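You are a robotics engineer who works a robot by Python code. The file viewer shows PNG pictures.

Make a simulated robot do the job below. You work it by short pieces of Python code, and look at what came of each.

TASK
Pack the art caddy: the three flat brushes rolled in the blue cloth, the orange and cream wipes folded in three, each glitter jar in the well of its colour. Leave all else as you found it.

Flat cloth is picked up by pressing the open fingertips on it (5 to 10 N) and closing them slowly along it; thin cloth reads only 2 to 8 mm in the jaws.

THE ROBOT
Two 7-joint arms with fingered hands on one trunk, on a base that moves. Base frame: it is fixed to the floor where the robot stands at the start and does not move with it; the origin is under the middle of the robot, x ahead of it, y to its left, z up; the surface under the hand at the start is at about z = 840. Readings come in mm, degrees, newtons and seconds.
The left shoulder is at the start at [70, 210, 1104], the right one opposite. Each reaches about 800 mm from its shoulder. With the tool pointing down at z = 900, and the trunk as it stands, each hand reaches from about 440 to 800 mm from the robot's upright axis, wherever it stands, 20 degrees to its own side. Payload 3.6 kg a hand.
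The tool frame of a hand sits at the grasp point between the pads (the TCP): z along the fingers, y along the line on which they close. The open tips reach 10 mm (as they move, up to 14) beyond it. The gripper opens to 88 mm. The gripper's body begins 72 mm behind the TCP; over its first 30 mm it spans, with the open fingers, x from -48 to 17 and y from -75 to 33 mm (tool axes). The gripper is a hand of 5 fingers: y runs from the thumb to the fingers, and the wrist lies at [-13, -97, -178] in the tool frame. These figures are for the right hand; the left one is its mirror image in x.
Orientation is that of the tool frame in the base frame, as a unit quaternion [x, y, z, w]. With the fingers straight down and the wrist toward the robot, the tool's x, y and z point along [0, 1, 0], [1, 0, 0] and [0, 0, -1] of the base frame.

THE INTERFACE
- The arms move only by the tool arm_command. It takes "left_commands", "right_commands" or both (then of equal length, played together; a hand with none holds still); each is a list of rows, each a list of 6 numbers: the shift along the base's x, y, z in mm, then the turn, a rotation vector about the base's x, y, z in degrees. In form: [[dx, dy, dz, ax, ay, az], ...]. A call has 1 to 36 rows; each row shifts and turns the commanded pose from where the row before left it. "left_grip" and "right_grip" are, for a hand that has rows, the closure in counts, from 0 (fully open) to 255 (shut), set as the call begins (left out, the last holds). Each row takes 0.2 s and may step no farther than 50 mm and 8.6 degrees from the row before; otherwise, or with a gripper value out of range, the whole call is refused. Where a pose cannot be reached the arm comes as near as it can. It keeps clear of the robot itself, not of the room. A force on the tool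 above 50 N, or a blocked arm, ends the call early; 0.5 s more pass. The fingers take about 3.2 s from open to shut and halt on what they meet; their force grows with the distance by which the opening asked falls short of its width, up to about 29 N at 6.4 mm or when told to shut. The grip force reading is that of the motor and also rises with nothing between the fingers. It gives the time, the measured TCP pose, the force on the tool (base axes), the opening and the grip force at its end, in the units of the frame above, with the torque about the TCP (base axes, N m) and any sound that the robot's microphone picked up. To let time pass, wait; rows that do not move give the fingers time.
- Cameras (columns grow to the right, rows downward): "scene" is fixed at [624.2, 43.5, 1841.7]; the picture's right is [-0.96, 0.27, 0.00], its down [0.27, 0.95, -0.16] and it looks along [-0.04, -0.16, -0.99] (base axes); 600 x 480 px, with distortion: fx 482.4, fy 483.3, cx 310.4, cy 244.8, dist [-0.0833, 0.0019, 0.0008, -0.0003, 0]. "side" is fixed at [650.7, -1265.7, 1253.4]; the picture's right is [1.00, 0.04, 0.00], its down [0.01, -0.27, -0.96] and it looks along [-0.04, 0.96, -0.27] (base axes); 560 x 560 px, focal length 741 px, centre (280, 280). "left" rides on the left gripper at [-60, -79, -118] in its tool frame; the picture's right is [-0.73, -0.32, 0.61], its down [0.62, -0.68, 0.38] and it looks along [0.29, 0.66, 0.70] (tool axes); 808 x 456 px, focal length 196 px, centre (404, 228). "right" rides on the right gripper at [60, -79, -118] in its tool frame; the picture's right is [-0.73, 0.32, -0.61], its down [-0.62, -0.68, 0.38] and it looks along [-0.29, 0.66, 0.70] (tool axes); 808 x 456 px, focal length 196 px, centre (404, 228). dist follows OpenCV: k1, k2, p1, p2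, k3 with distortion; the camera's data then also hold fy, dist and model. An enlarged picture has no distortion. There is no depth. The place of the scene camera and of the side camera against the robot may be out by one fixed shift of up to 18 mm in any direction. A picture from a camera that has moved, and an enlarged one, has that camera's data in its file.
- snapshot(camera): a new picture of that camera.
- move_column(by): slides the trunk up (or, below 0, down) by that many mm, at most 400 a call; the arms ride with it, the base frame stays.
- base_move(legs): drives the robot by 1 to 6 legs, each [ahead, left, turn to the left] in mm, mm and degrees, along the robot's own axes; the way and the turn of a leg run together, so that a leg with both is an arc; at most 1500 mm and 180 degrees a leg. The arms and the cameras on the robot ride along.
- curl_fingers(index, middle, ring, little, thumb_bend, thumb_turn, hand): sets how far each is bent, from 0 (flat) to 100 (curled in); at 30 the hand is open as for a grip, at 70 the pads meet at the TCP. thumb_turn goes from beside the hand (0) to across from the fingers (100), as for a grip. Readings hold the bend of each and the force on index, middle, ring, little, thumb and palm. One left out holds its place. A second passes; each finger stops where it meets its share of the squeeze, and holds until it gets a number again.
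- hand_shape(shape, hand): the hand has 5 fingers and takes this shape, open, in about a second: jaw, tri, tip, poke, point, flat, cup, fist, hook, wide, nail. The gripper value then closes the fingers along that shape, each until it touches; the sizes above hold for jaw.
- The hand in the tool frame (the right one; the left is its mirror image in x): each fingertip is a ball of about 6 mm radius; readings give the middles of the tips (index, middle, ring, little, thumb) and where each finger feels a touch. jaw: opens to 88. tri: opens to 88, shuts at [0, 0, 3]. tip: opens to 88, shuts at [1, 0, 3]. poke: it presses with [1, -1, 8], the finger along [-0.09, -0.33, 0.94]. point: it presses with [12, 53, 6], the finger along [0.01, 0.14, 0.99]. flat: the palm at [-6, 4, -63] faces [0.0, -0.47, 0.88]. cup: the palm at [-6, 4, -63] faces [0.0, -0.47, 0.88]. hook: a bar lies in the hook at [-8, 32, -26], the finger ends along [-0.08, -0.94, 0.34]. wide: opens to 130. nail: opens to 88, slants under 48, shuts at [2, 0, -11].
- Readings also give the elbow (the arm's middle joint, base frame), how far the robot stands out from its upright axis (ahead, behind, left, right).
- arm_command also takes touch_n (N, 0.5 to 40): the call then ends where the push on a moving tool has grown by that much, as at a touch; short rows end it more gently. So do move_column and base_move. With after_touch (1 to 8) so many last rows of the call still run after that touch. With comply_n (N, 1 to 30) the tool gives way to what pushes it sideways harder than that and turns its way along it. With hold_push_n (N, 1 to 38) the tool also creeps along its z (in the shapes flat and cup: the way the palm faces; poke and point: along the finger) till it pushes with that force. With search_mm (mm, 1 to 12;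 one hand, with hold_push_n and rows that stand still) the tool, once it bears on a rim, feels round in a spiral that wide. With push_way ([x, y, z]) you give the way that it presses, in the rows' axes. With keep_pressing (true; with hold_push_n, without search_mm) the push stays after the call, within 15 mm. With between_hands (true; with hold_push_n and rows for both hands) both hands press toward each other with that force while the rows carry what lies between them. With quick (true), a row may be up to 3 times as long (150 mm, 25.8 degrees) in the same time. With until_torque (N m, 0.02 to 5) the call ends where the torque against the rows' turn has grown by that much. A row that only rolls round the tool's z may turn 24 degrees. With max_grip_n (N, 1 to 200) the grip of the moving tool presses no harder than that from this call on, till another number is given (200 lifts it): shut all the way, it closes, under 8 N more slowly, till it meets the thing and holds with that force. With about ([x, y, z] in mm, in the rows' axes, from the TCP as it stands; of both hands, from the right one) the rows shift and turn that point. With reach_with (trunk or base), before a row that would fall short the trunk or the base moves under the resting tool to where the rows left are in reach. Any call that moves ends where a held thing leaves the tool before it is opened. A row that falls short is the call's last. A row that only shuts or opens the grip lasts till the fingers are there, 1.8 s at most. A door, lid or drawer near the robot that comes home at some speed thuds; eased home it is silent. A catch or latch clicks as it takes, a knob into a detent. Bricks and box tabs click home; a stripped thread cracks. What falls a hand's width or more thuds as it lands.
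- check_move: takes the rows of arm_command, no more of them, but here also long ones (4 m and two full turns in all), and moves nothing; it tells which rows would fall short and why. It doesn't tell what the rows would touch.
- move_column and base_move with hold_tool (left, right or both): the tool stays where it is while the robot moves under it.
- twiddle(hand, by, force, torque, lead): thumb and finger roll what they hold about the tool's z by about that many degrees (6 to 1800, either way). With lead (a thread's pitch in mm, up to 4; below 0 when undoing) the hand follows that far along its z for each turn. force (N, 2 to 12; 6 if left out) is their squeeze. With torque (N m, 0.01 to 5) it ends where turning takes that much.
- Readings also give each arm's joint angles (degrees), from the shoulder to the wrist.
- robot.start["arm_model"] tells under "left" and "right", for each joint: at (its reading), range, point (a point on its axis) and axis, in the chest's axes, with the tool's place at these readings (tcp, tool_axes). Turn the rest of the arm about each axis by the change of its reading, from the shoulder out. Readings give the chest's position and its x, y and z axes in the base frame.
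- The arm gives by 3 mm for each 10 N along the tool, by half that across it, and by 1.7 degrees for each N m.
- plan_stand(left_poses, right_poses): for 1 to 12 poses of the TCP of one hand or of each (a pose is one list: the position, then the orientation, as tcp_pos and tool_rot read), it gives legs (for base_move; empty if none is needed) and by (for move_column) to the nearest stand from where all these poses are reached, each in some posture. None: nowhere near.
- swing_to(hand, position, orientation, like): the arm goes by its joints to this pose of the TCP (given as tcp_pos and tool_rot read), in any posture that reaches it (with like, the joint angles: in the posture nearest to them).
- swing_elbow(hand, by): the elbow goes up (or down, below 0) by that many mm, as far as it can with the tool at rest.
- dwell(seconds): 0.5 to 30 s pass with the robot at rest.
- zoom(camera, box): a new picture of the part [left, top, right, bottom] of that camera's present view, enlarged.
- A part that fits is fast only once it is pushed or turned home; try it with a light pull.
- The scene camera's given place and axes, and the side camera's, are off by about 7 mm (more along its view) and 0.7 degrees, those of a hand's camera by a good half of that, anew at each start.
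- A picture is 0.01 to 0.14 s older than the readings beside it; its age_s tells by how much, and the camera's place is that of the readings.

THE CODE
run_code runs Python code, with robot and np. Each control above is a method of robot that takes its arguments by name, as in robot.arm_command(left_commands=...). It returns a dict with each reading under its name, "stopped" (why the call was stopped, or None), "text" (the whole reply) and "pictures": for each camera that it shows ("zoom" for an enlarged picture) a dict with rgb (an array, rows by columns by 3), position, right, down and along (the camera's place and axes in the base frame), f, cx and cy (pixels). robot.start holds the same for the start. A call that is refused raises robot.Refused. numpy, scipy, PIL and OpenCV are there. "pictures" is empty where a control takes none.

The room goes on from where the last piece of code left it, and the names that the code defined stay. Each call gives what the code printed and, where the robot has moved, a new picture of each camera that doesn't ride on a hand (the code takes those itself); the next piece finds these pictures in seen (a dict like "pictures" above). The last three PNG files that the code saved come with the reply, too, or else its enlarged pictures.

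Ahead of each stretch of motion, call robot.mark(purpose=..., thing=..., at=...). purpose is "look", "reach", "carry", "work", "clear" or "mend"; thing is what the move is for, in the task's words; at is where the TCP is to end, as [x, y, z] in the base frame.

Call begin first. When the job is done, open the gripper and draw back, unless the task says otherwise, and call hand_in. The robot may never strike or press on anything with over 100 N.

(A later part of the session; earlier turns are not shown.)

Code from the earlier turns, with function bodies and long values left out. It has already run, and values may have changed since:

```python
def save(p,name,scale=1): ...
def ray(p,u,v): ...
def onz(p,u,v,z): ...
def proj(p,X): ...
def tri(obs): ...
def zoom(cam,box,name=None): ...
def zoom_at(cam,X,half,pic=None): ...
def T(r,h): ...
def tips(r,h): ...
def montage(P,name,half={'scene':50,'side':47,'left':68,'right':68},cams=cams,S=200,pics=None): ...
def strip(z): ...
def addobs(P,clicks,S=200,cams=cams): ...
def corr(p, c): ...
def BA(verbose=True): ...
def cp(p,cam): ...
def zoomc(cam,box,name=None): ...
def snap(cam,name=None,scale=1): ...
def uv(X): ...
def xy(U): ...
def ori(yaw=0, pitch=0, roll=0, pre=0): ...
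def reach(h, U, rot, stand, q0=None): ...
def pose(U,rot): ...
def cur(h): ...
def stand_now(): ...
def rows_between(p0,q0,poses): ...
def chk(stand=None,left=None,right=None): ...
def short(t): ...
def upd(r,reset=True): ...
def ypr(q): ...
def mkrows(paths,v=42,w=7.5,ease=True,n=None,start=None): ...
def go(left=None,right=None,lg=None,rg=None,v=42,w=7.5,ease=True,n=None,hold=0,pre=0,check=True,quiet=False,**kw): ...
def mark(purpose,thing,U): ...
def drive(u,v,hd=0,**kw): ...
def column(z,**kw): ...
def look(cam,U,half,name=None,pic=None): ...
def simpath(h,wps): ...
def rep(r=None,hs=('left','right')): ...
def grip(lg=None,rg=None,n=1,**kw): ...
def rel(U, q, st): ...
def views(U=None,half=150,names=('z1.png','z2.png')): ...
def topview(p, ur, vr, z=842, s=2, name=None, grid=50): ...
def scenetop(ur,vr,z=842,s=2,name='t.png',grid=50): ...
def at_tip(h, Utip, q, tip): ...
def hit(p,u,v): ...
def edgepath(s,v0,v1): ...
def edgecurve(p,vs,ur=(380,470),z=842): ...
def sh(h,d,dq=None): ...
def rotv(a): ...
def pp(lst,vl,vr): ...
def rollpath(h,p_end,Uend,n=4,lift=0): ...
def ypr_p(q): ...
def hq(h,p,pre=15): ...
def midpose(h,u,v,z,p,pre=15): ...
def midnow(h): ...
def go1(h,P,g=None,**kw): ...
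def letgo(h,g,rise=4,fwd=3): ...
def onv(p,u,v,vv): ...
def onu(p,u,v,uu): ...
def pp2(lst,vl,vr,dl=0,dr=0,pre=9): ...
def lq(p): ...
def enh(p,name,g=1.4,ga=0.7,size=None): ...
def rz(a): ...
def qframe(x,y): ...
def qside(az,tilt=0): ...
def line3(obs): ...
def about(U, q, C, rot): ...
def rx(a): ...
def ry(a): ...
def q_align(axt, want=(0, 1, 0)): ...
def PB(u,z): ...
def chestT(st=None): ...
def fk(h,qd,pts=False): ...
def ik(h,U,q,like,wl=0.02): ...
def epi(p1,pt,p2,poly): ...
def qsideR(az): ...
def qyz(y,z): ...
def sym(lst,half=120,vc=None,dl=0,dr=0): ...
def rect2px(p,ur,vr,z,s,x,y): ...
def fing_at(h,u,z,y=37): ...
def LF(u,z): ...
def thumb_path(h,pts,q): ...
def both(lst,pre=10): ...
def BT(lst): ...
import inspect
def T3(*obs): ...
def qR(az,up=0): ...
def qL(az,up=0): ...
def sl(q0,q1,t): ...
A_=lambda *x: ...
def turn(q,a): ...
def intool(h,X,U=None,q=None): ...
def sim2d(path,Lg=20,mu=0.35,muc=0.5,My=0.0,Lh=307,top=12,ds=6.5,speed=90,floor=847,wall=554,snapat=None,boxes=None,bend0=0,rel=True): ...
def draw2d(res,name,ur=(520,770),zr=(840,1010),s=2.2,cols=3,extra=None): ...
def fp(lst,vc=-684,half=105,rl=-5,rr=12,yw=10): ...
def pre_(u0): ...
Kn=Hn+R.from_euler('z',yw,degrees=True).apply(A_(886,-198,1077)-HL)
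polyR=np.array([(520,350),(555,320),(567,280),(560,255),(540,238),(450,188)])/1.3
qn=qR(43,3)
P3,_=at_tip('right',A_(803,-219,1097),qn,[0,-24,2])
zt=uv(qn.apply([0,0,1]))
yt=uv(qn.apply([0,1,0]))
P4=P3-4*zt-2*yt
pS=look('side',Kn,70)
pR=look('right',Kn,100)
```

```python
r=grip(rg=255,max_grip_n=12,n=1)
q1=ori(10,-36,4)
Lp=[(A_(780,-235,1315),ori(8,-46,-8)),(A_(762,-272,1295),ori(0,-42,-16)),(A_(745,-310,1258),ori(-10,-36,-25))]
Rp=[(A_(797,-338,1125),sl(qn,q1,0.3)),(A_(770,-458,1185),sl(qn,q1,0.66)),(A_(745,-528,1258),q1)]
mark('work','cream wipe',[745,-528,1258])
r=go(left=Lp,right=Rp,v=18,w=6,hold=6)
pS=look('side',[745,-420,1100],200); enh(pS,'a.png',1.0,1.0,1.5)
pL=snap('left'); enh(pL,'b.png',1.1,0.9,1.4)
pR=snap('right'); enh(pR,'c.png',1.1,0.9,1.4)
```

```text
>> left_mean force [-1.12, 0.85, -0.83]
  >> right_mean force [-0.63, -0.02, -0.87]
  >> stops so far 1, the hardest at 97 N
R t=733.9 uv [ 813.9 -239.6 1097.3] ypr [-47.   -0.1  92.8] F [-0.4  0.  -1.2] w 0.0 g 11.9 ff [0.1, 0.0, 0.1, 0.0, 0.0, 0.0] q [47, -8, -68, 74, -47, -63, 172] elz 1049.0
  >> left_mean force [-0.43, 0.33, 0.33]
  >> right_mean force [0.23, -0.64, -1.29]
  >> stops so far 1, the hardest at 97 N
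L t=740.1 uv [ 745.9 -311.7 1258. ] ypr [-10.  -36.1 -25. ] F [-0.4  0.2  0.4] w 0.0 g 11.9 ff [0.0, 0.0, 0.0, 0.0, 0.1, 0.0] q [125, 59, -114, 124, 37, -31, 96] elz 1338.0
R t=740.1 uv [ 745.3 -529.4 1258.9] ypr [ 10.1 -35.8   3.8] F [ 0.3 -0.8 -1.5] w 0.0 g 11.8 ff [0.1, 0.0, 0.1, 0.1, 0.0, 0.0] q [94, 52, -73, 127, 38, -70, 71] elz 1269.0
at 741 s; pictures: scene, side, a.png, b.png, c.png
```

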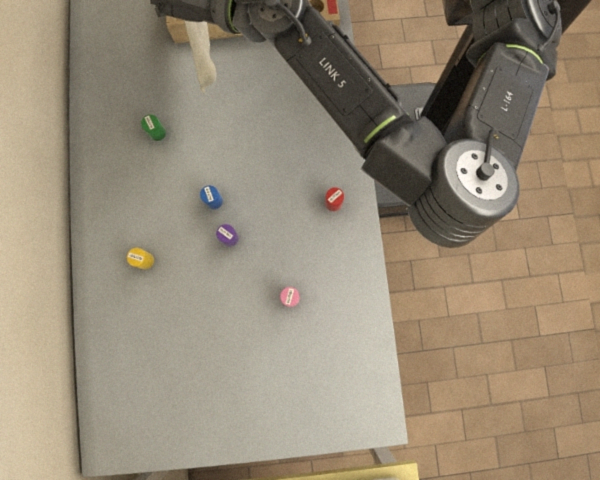

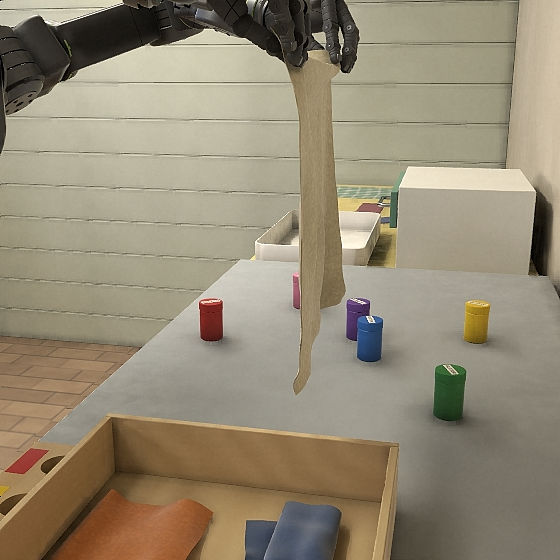

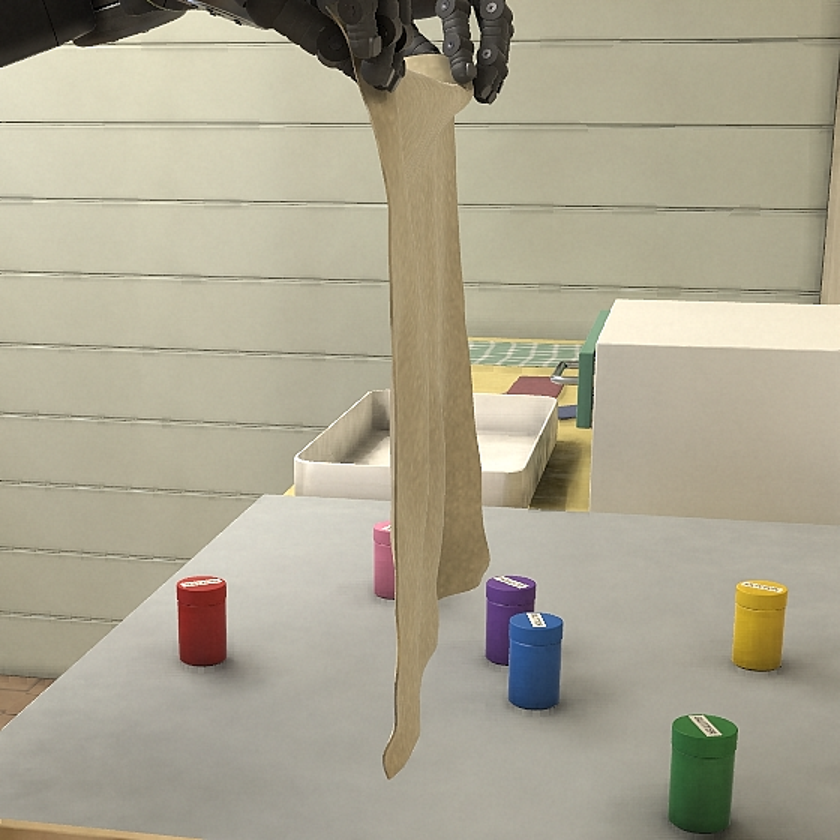

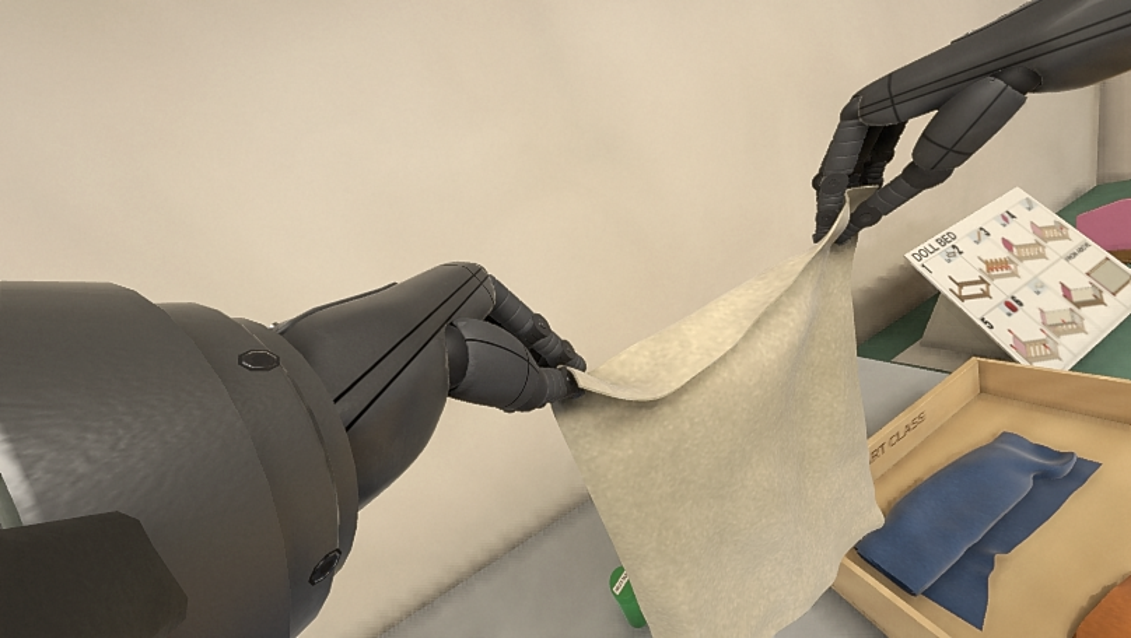

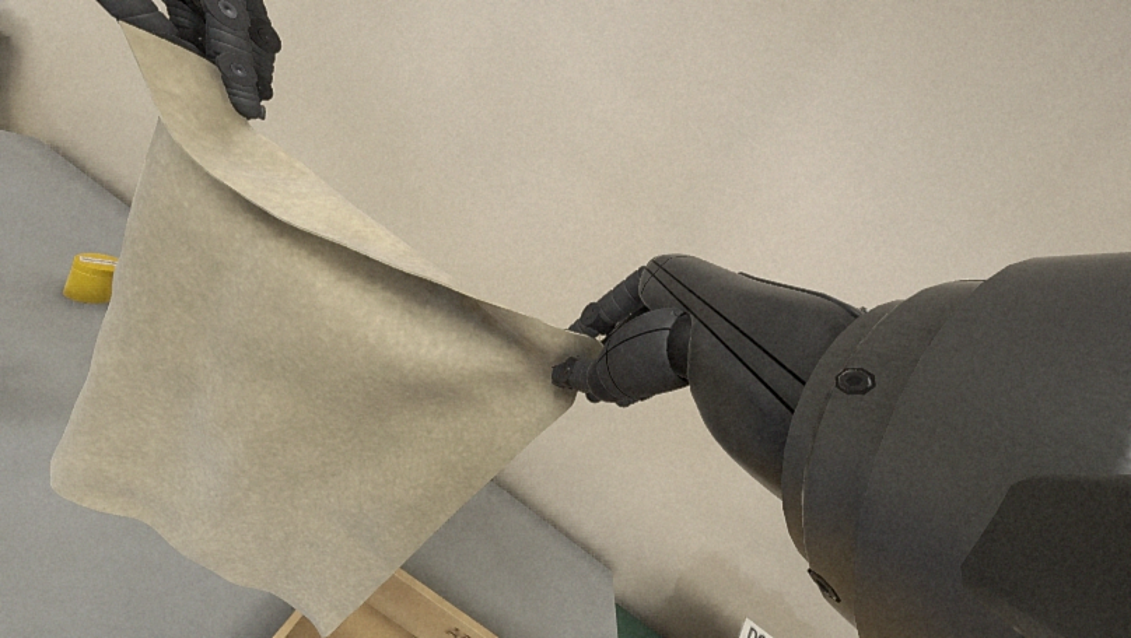

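```python
pC=look('scene',[745,-330,980],70); enh(pC,'a.png',1.05,1.0,1.5)
print('BR',T3((pS,388/1.5,779/1.5),(pR,327/1.4,636/1.4)),T3((pS,388/1.5,779/1.5),(pL,884/1.4,520/1.4)))
print('BL',T3((pS,489/1.5,565/1.5),(pR,51/1.4,480/1.4)))
print('TL',T3((pR,119/1.4,21/1.4),(pL,567/1.4,367/1.4)))
pS2=look('side',[745,-420,1240],80); enh(pS2,'b.png',1.1,0.9,1.5)
pR2=look('right',[755,-320,970],70); enh(pR2,'c.png',1.1,0.9,1.3)
```

```text
BR (array([ 750.2, -529.8,  965.4]), array([1.6, 1.6])) (array([ 751.2, -535.4,  968.2]), array([1.6, 1.6]))
BL (array([ 748.9, -316.7,  989.3]), array([19.5, 19.5]))
TL (array([ 713.3, -308.6, 1270.2]), array([5.1, 5.1]))
at 741 s; pictures: a.png, b.png, c.png
```

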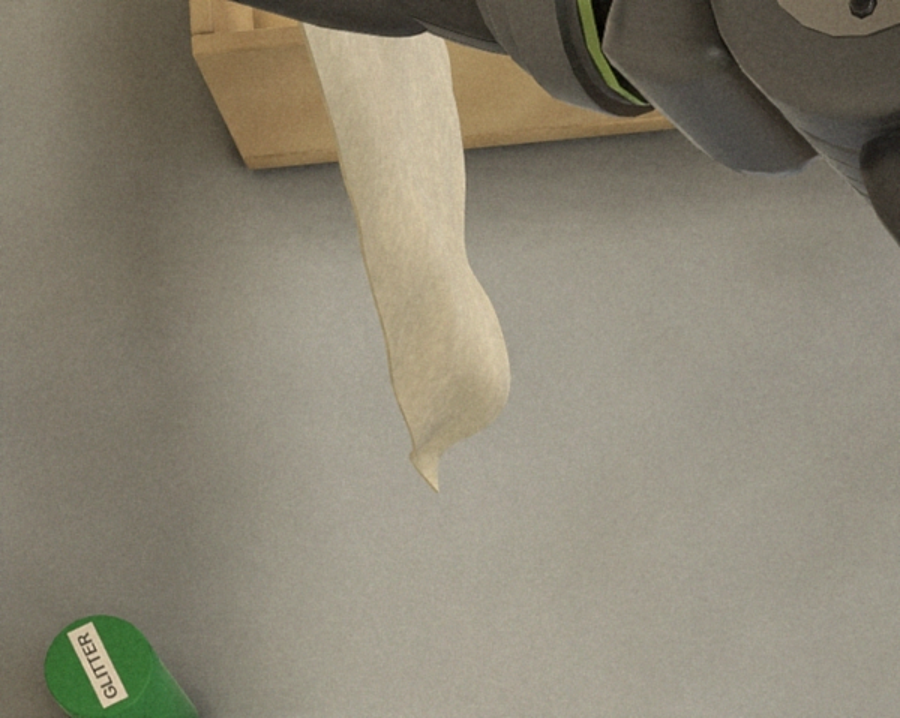

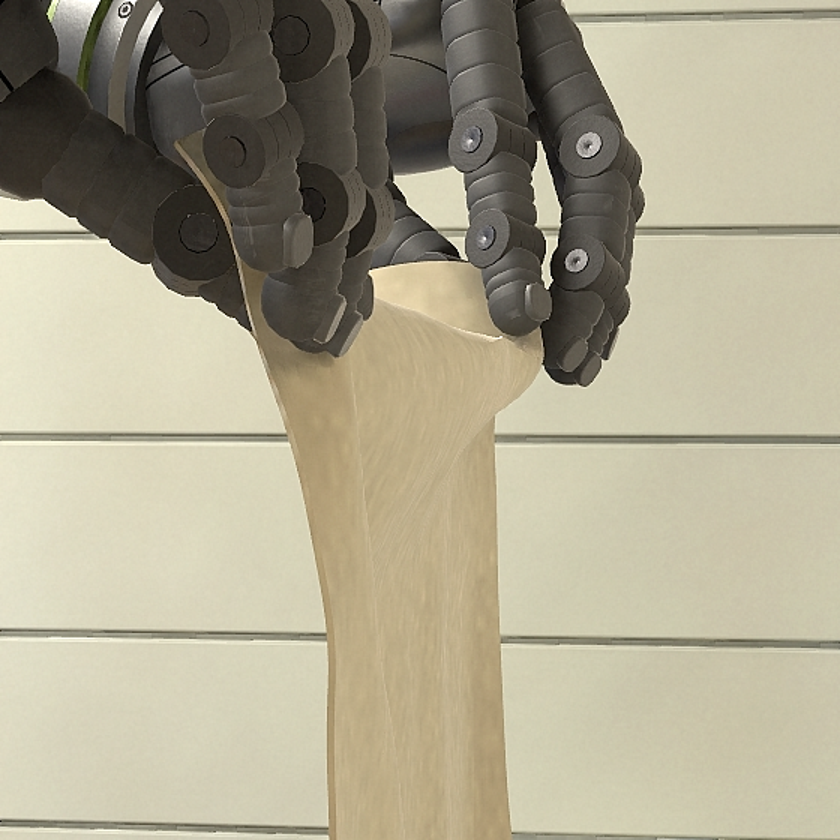

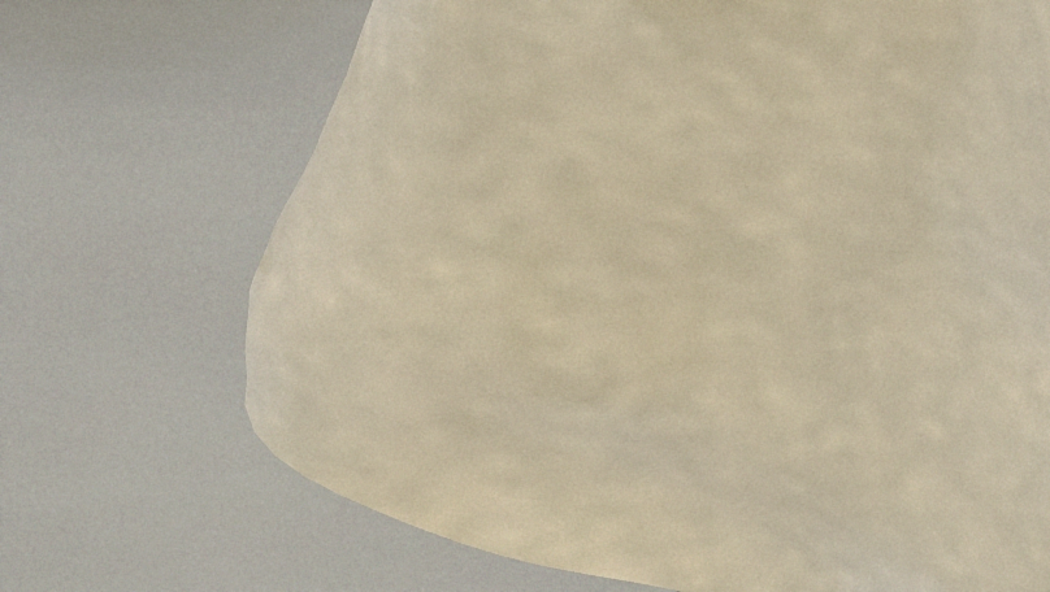

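```python
for pt in ((489,565),(478,588),(440,598)): print(pt,T3((pS,pt[0]/1.5,pt[1]/1.5),(pC,438/1.5,491/1.5)),T3((pS,pt[0]/1.5,pt[1]/1.5),(pC,410/1.5,457/1.5)))
src=inspect.getsource(sim2d)
src=src.replace("bend0=0,rel=True)","bend0=0,rel=True,prof=None)")
src=src.replace("fn=np.maximum(floor+th/2-X[:,1],0)*kc; nrm=np.tile([0,1.],(N,1))",
 "hz=np.interp(X[:,0],prof[0],prof[1]); sp=(np.interp(X[:,0]+1,prof[0],prof[1])-np.interp(X[:,0]-1,prof[0],prof[1]))/2; cs=1/np.sqrt(1+sp*sp); nrm=np.c_[-sp*cs,cs]; tg0=np.c_[cs,sp*cs]; fn=np.maximum((hz-X[:,1])*cs+th/2,0)*kc")
src=src.replace("F[:,1]+=fn-np.where(fn>0,400*V[:,1],0)","F+=(fn-np.where(fn>0,400*(V*nrm).sum(1),0))[:,None]*nrm")
src=src.replace("V[:,0]-=np.clip(V[:,0],-mu*fn*dt,mu*fn*dt)","V-=np.clip((V*tg0).sum(1),-mu*fn*dt,mu*fn*dt)[:,None]*tg0")
exec(src.replace('def sim2d','def sim2p'))
prof=(np.array([540,568,571,577,586,600,615,632,645,655,665,677,682,738,742,755,775,795,805]),np.array([847,847,860,867,866,858,853,854,861,867,865,857,847,848,862,872,874,868,847]))
def zpath(u0,Lh=290,z0=855):
    zc=z0+Lh
    return [(u0-4,zc+14,-27),(u0,zc-2,-27),(u0+34,zc-9,-26),(u0+60,zc-36,-24),(u0+96,zc-88,-16),(u0+46,zc-126,-13),(u0-12,zc-181,-10),(u0+10,zc-206,-8),(u0+36,zc-228,-5),(u0+72,zc-254,0)]
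res=[]
for u0,z0 in ((578,866),(600,858),(630,854)):
  for Lg in (16,21):
    o=sim2p(zpath(u0,290,z0),Lg=Lg,My=0.15,speed=85,mu=0.6,Lh=290,top=30,prof=prof)
    res.append((f'u0 {u0} Lg {Lg} z {o[-1][:,1].min():.0f}-{o[-1][:,1].max():.0f}',[np.c_[prof]]+o[4:]))
draw2d(res,'a.png',ur=(540,790))
```

```text
(489, 565) (array([ 757.7, -285.5,  989.8]), array([4.4, 4.4])) (array([ 761.9, -296. ,  993.4]), array([1.5, 1.5]))
(478, 588) (array([ 756.1, -291.9,  978.3]), array([0.8, 0.8])) (array([ 760.5, -302.5,  982.1]), array([2.1, 2.1]))
(440, 598) (array([ 746.1, -295.9,  973.6]), array([10.2, 10.2])) (array([ 750.5, -306.5,  977.5]), array([12.9, 12.9]))
at 741 s; pictures: a.png
```

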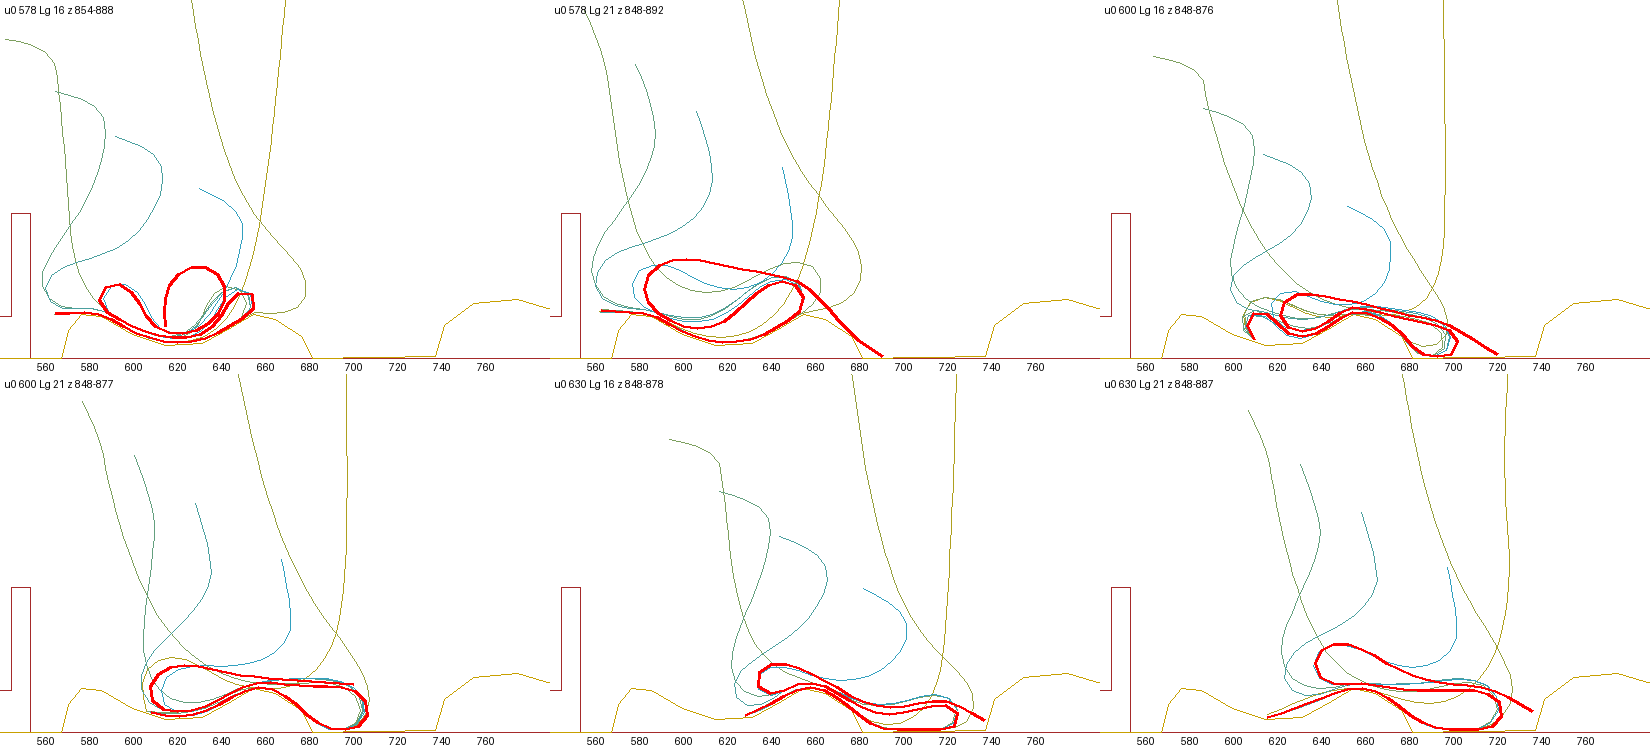

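```python
def zpath(u0,Lh=290,z0=855,a=0,b=0):
    zc=z0+Lh
    return [(u0-4,zc+14,-27),(u0,zc-2,-27),(u0+34,zc-8,-26),(u0+62,zc-30,-24),(u0+100,zc-92-a,-16),(u0+50,zc-132-a,-13),(u0-12,zc-188-b,-10),(u0+10,zc-214-b,-8),(u0+36,zc-236-b/2,-5),(u0+76,zc-262,4)]
res=[]
for a,b in ((0,0),(8,10)):
  for Lg in (15,18,22):
    o=sim2p(zpath(612,290,854,a,b),Lg=Lg,My=0.15,speed=85,mu=0.6,Lh=290,top=30,prof=prof)
    X=o[-1]; n=len(X); i2=np.argmin(X[n//6:n//2,0])+n//6; i1=np.argmax(X[n//2:5*n//6+3,0])+n//2
    res.append((f'a {a} Lg {Lg} z {X[:,1].min():.0f}-{X[:,1].max():.0f} thirds {i2*6.44:.0f} {(i1-i2)*6.44:.0f} {(n-1-i1)*6.44:.0f}',[np.c_[prof]]+o[4:]))
draw2d(res,'a.png',ur=(540,790))
```

```text
at 741 s; pictures: a.png
```

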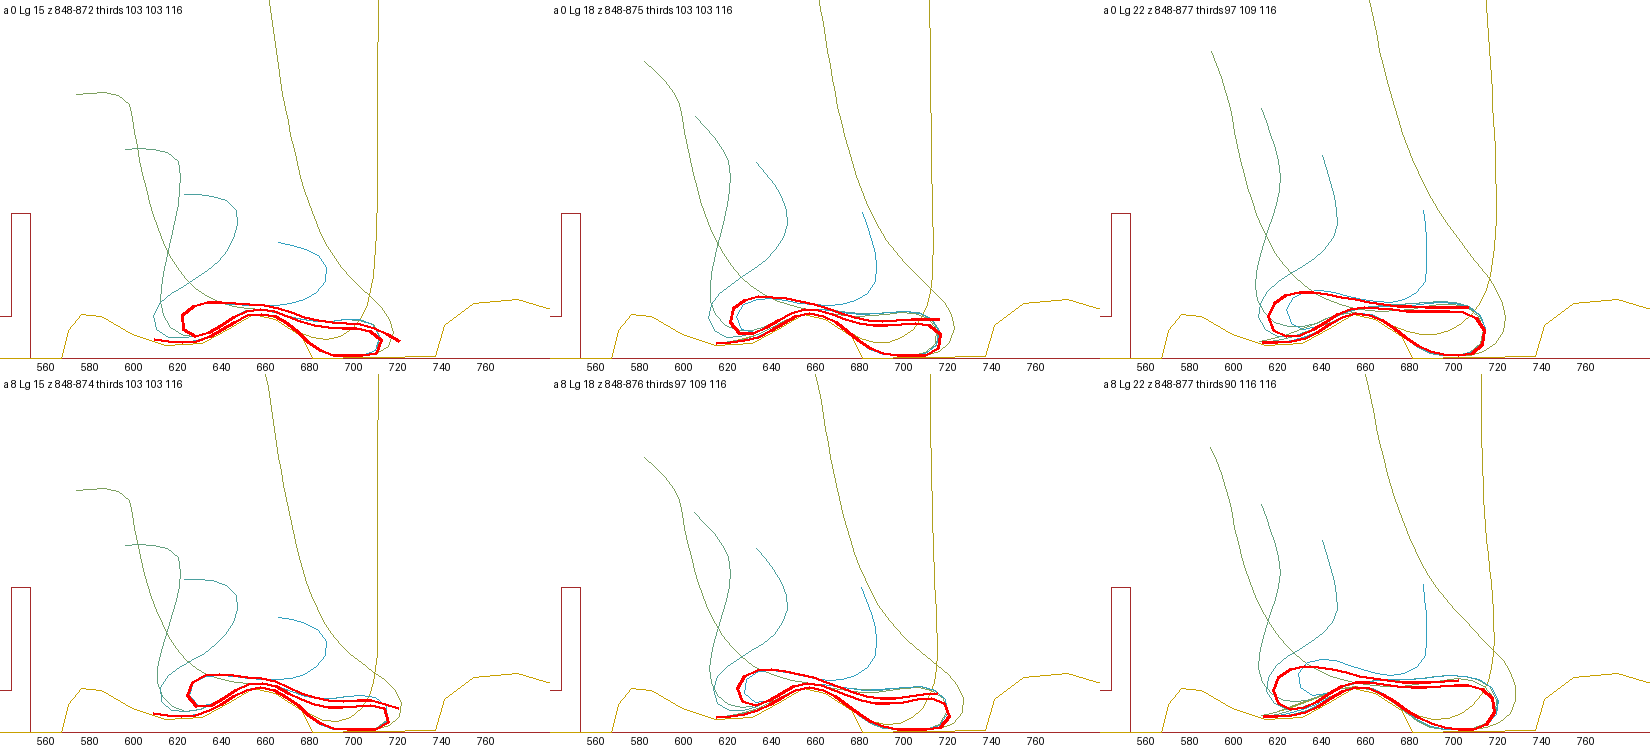

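```python
def fp2(lst,vc=-691,half=109,dzl=-9,dul=0):
    return dict(left=[(A_(u+dul,vc+half,z+dzl),ori(-10,p,-22)) for u,z,p in lst],right=[(A_(u,vc-half,z),ori(10,p,4)) for u,z,p in lst])
mark('carry','cream wipe',[604,-582,1155])
r=drive(95,-690)
full=[(604,1160,-27),(608,1144,-27),(644,1138,-26),(672,1116,-24),(712,1057,-16),(660,1017,-13),(596,959,-10),(620,933,-8),(648,910,-5),(686,884,4)]
print(short(chk(None,**fp2(full))))
r=go(**fp2(full[:1]),v=14,hold=5)
pS=look('side',[620,-570,880],110); enh(pS,'a.png',1.1,0.9,1.3)
pL=look('left',[610,-690,860],190); enh(pL,'b.png',1.1,0.9,1.3)
pR=look('right',[610,-690,860],190); enh(pR,'c.png',1.1,0.9,1.3)
```

```text
stand [  96.3 -691.7    0.  1245.3]
  >> stops so far 1, the hardest at 97 N
L t=744.0 uv [ 642.7 -582.5 1257.4] ypr [-10.  -36.1 -25. ] F [-0.1 -0.2 -0.4] w 0.0 g 11.9 ff [0.1, 0.1, 0.1, 0.0, 0.0, 0.0] q [125, 60, -114, 124, 38, -31, 95] elz 1338.0
R t=744.0 uv [ 642.6 -800.5 1258.2] ypr [ 10.1 -35.8   3.8] F [-0.4 -0.6 -0.7] w 0.0 g 12.2 ff [0.1, 0.0, 0.0, 0.0, 0.0, 0.0] q [94, 52, -74, 127, 38, -70, 71] elz 1269.0
every row is in reach
  >> left_mean force [0.11, 0.1, -0.12]
  >> right_mean force [0.39, -0.44, -0.47]
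  >> stops so far 1, the hardest at 97 N
L t=747.4 uv [ 603.9 -582.1 1150.9] ypr [ -9.8 -27.  -22. ] F [ 0.2  0.  -0.1] w 0.0 g 12.0 ff [0.1, 0.0, 0.0, 0.0, 0.0, 0.0] q [114, 62, -116, 133, 28, -40, 101] elz 1304.0
R t=747.4 uv [ 603.9 -800.5 1160. ] ypr [  9.8 -27.1   4.3] F [ 0.9 -0.4 -0.4] w 0.0 g 12.6 ff [0.0, 0.0, 0.0, 0.1, 0.1, 0.0] q [84, 55, -77, 136, 33, -73, 76] elz 1232.0
at 748 s; pictures: scene, side, a.png, b.png, c.png
```

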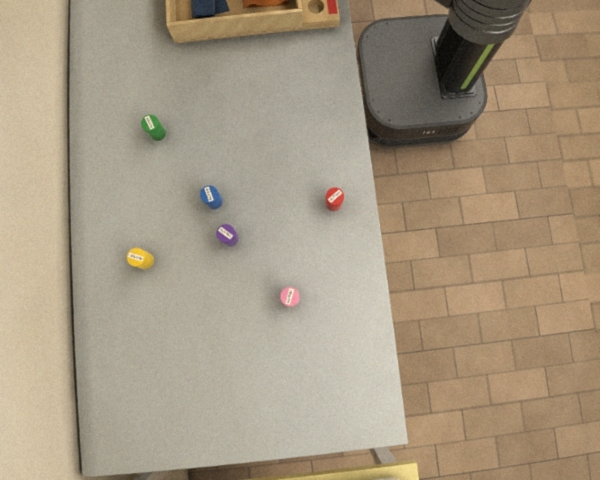

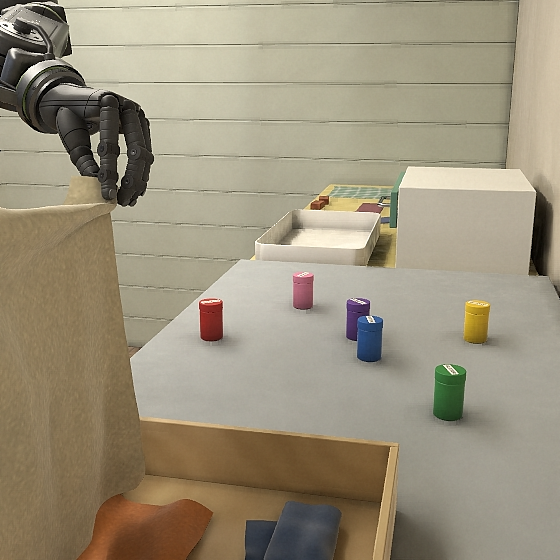

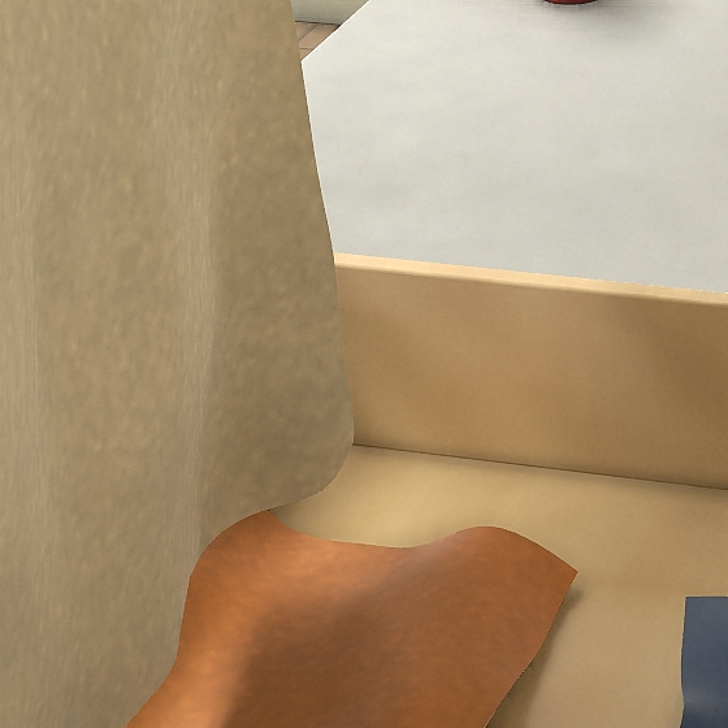

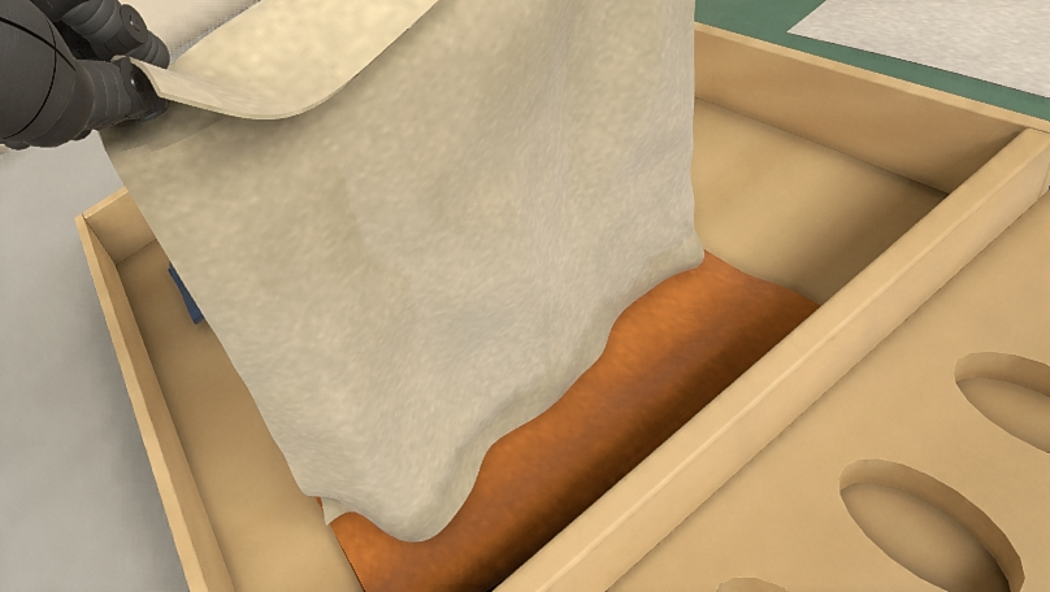

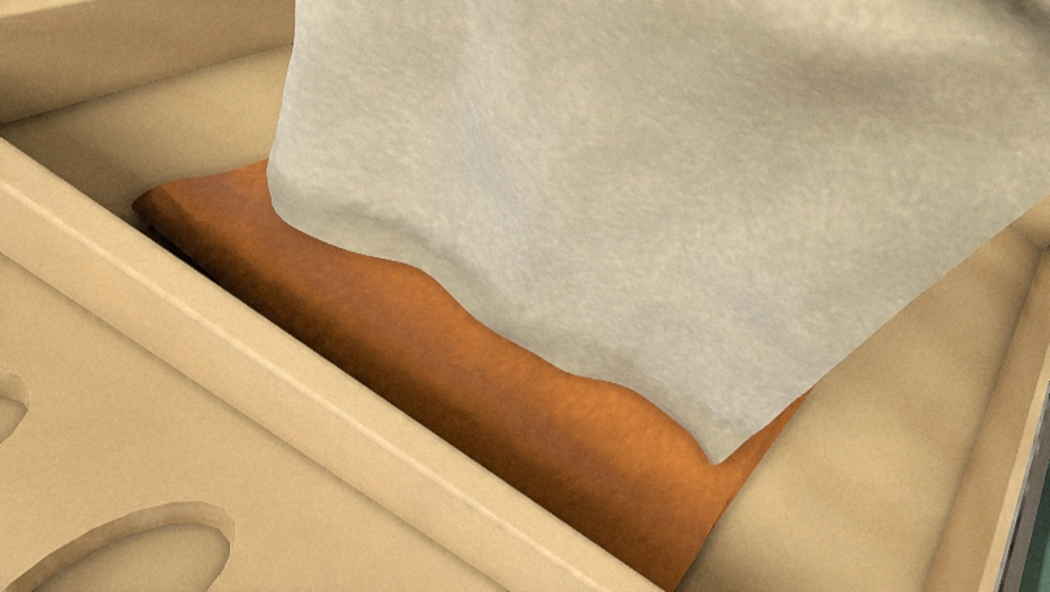

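```python
mark('work','cream wipe',[668,-582,1110])
r=go(**fp2([(606,1146,-27),(640,1139,-26),(670,1117,-24)]),v=10,hold=2)
pS=look('side',[650,-570,880],110); enh(pS,'a.png',1.1,0.9,1.3)
pL=look('left',[630,-690,860],190); enh(pL,'b.png',1.1,0.9,1.3)
pR=look('right',[630,-690,860],190); enh(pR,'c.png',1.1,0.9,1.3)
```

```text
>> left_mean force [-0.07, -0.06, -0.23]
  >> right_mean force [0.11, -0.22, -0.68]
  >> stops so far 1, the hardest at 97 N
L t=750.2 uv [ 669.7 -582.2 1108.4] ypr [-10.  -24.1 -21.9] F [-0.4 -0.2  0.1] w 0.0 g 12.0 ff [0.0, 0.0, 0.0, 0.1, 0.1, 0.1] q [108, 53, -118, 117, 26, -30, 101] elz 1297.0
R t=750.2 uv [ 669.7 -800.2 1116.9] ypr [ 10.  -24.1   3.9] F [ 0.   0.3 -1. ] w 0.0 g 11.6 ff [0.0, 0.0, 0.1, 0.0, 0.0, 0.1] q [81, 50, -81, 120, 32, -64, 72] elz 1216.0
at 750 s; pictures: scene, side, a.png, b.png, c.png
```

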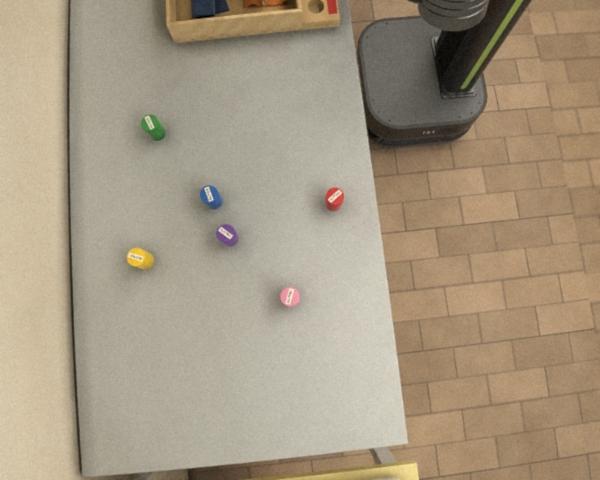

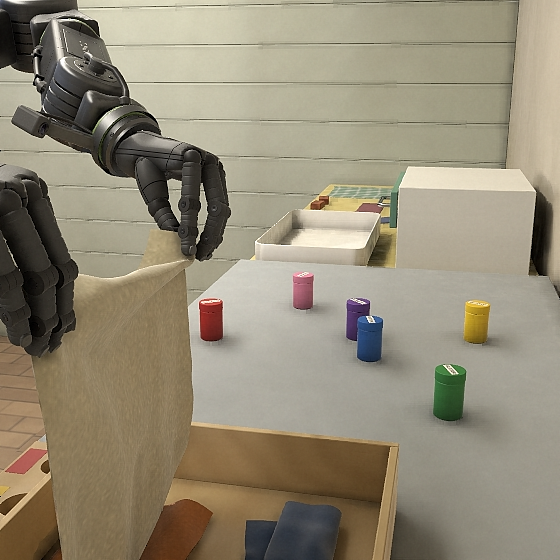

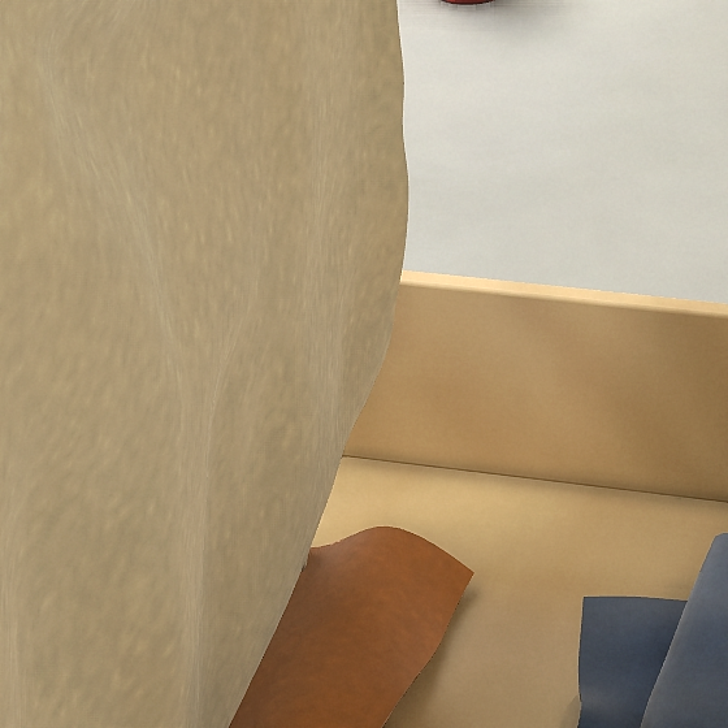

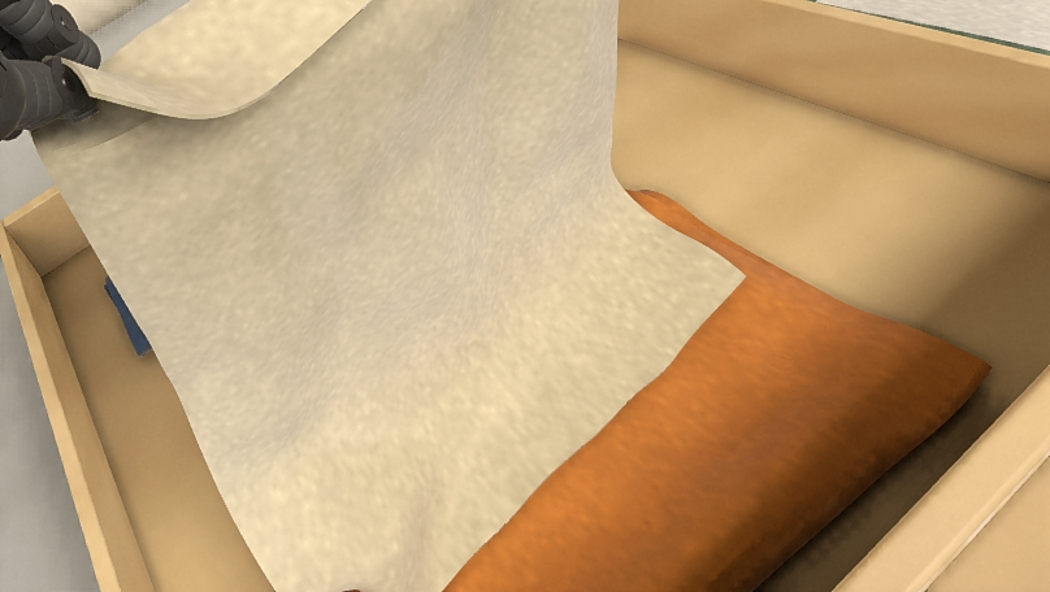

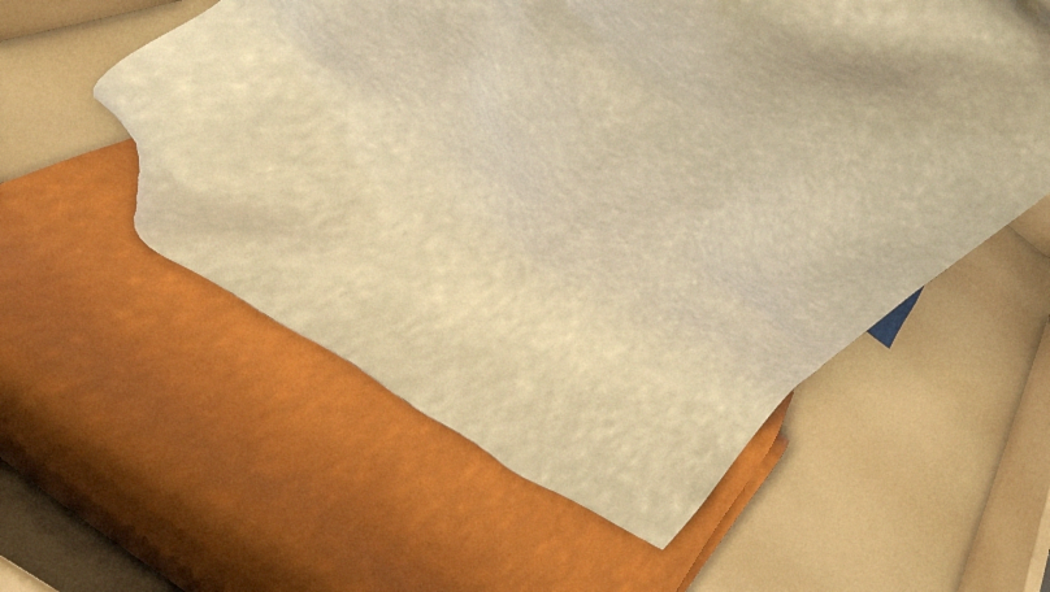

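```python
print('BR',T3((pL,746/1.3,275/1.3),(pR,664/1.3,549/1.3)))
print([uv(onz(pR,x/1.3,y/1.3,856)) for x,y in ((350,362),(150,245),(95,93))])
pL2=look('left',[625,-575,860],70); enh(pL2,'a.png',1.1,0.9,1.3)
pR2=look('right',[625,-575,860],60); enh(pR2,'b.png',1.1,0.9,1.3)
pC=look('scene',[630,-560,880],30); enh(pC,'c.png',1.15,0.8,1.3)
```

```text
BR (array([ 616.5, -804.2,  861.9]), array([0.4, 0.4]))
[array([ 612.3, -676.1,  856. ]), array([ 608.6, -604.7,  856. ]), array([ 628. , -542.2,  856. ])]
at 750 s; pictures: a.png, b.png, c.png
```

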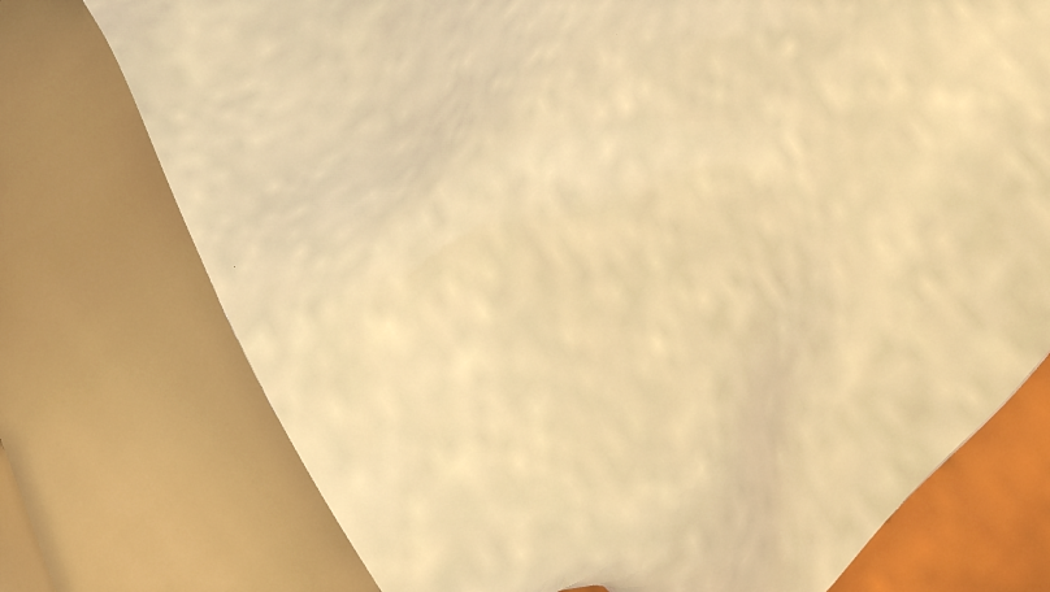

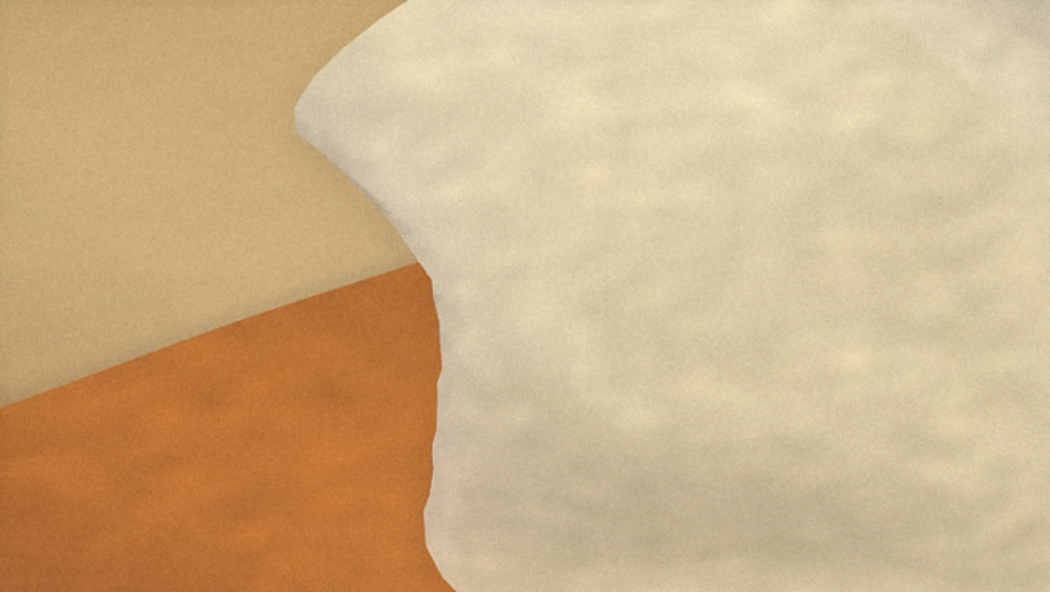

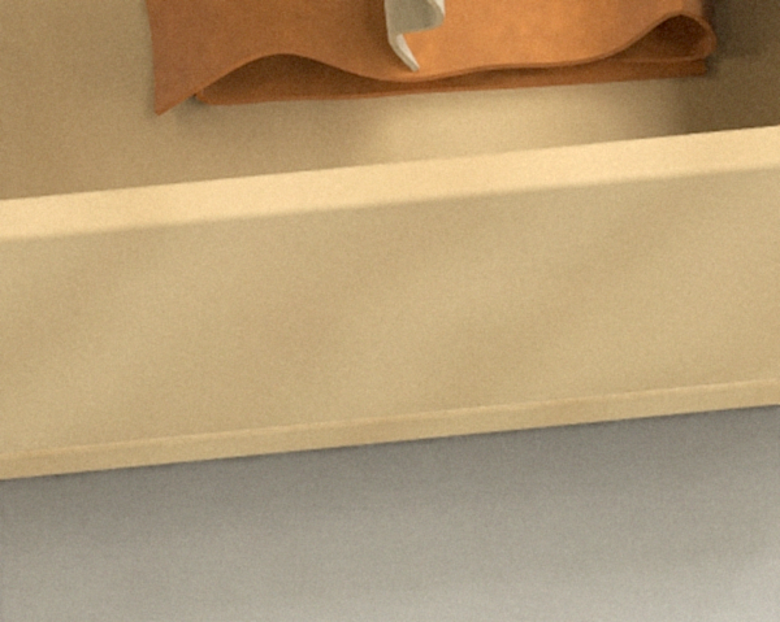

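```python
r=go(**fp2([(716,1114,-22)]),v=9,hold=2)
pR=look('right',[630,-690,860],190); enh(pR,'a.png',1.1,0.9,1.3)
pC=look('scene',[630,-560,880],30); enh(pC,'c.png',1.15,0.8,1.3)
pS=look('side',[650,-570,880],110); enh(pS,'b.png',1.1,0.9,1.3)
```

```text
>> left_mean force [-0.22, 0.0, -0.29]
  >> right_mean force [0.12, -0.36, -0.35]
  >> stops so far 1, the hardest at 97 N
L t=752.4 uv [ 715.9 -582.1 1105.1] ypr [-10.2 -21.9 -21.7] F [-0.3  0.  -0.4] w 0.0 g 12.2 ff [0.1, 0.1, 0.1, 0.0, 0.0, 0.1] q [110, 46, -122, 104, 35, -22, 97] elz 1312.0
R t=752.4 uv [ 715.4 -800.4 1113.7] ypr [ 10.  -22.3   4.1] F [-0.  -0.3 -0.4] w 0.0 g 11.7 ff [0.0, 0.0, 0.1, 0.1, 0.0, 0.1] q [83, 45, -82, 108, 36, -58, 67] elz 1222.0
at 753 s; pictures: scene, side, a.png, c.png, b.png
```

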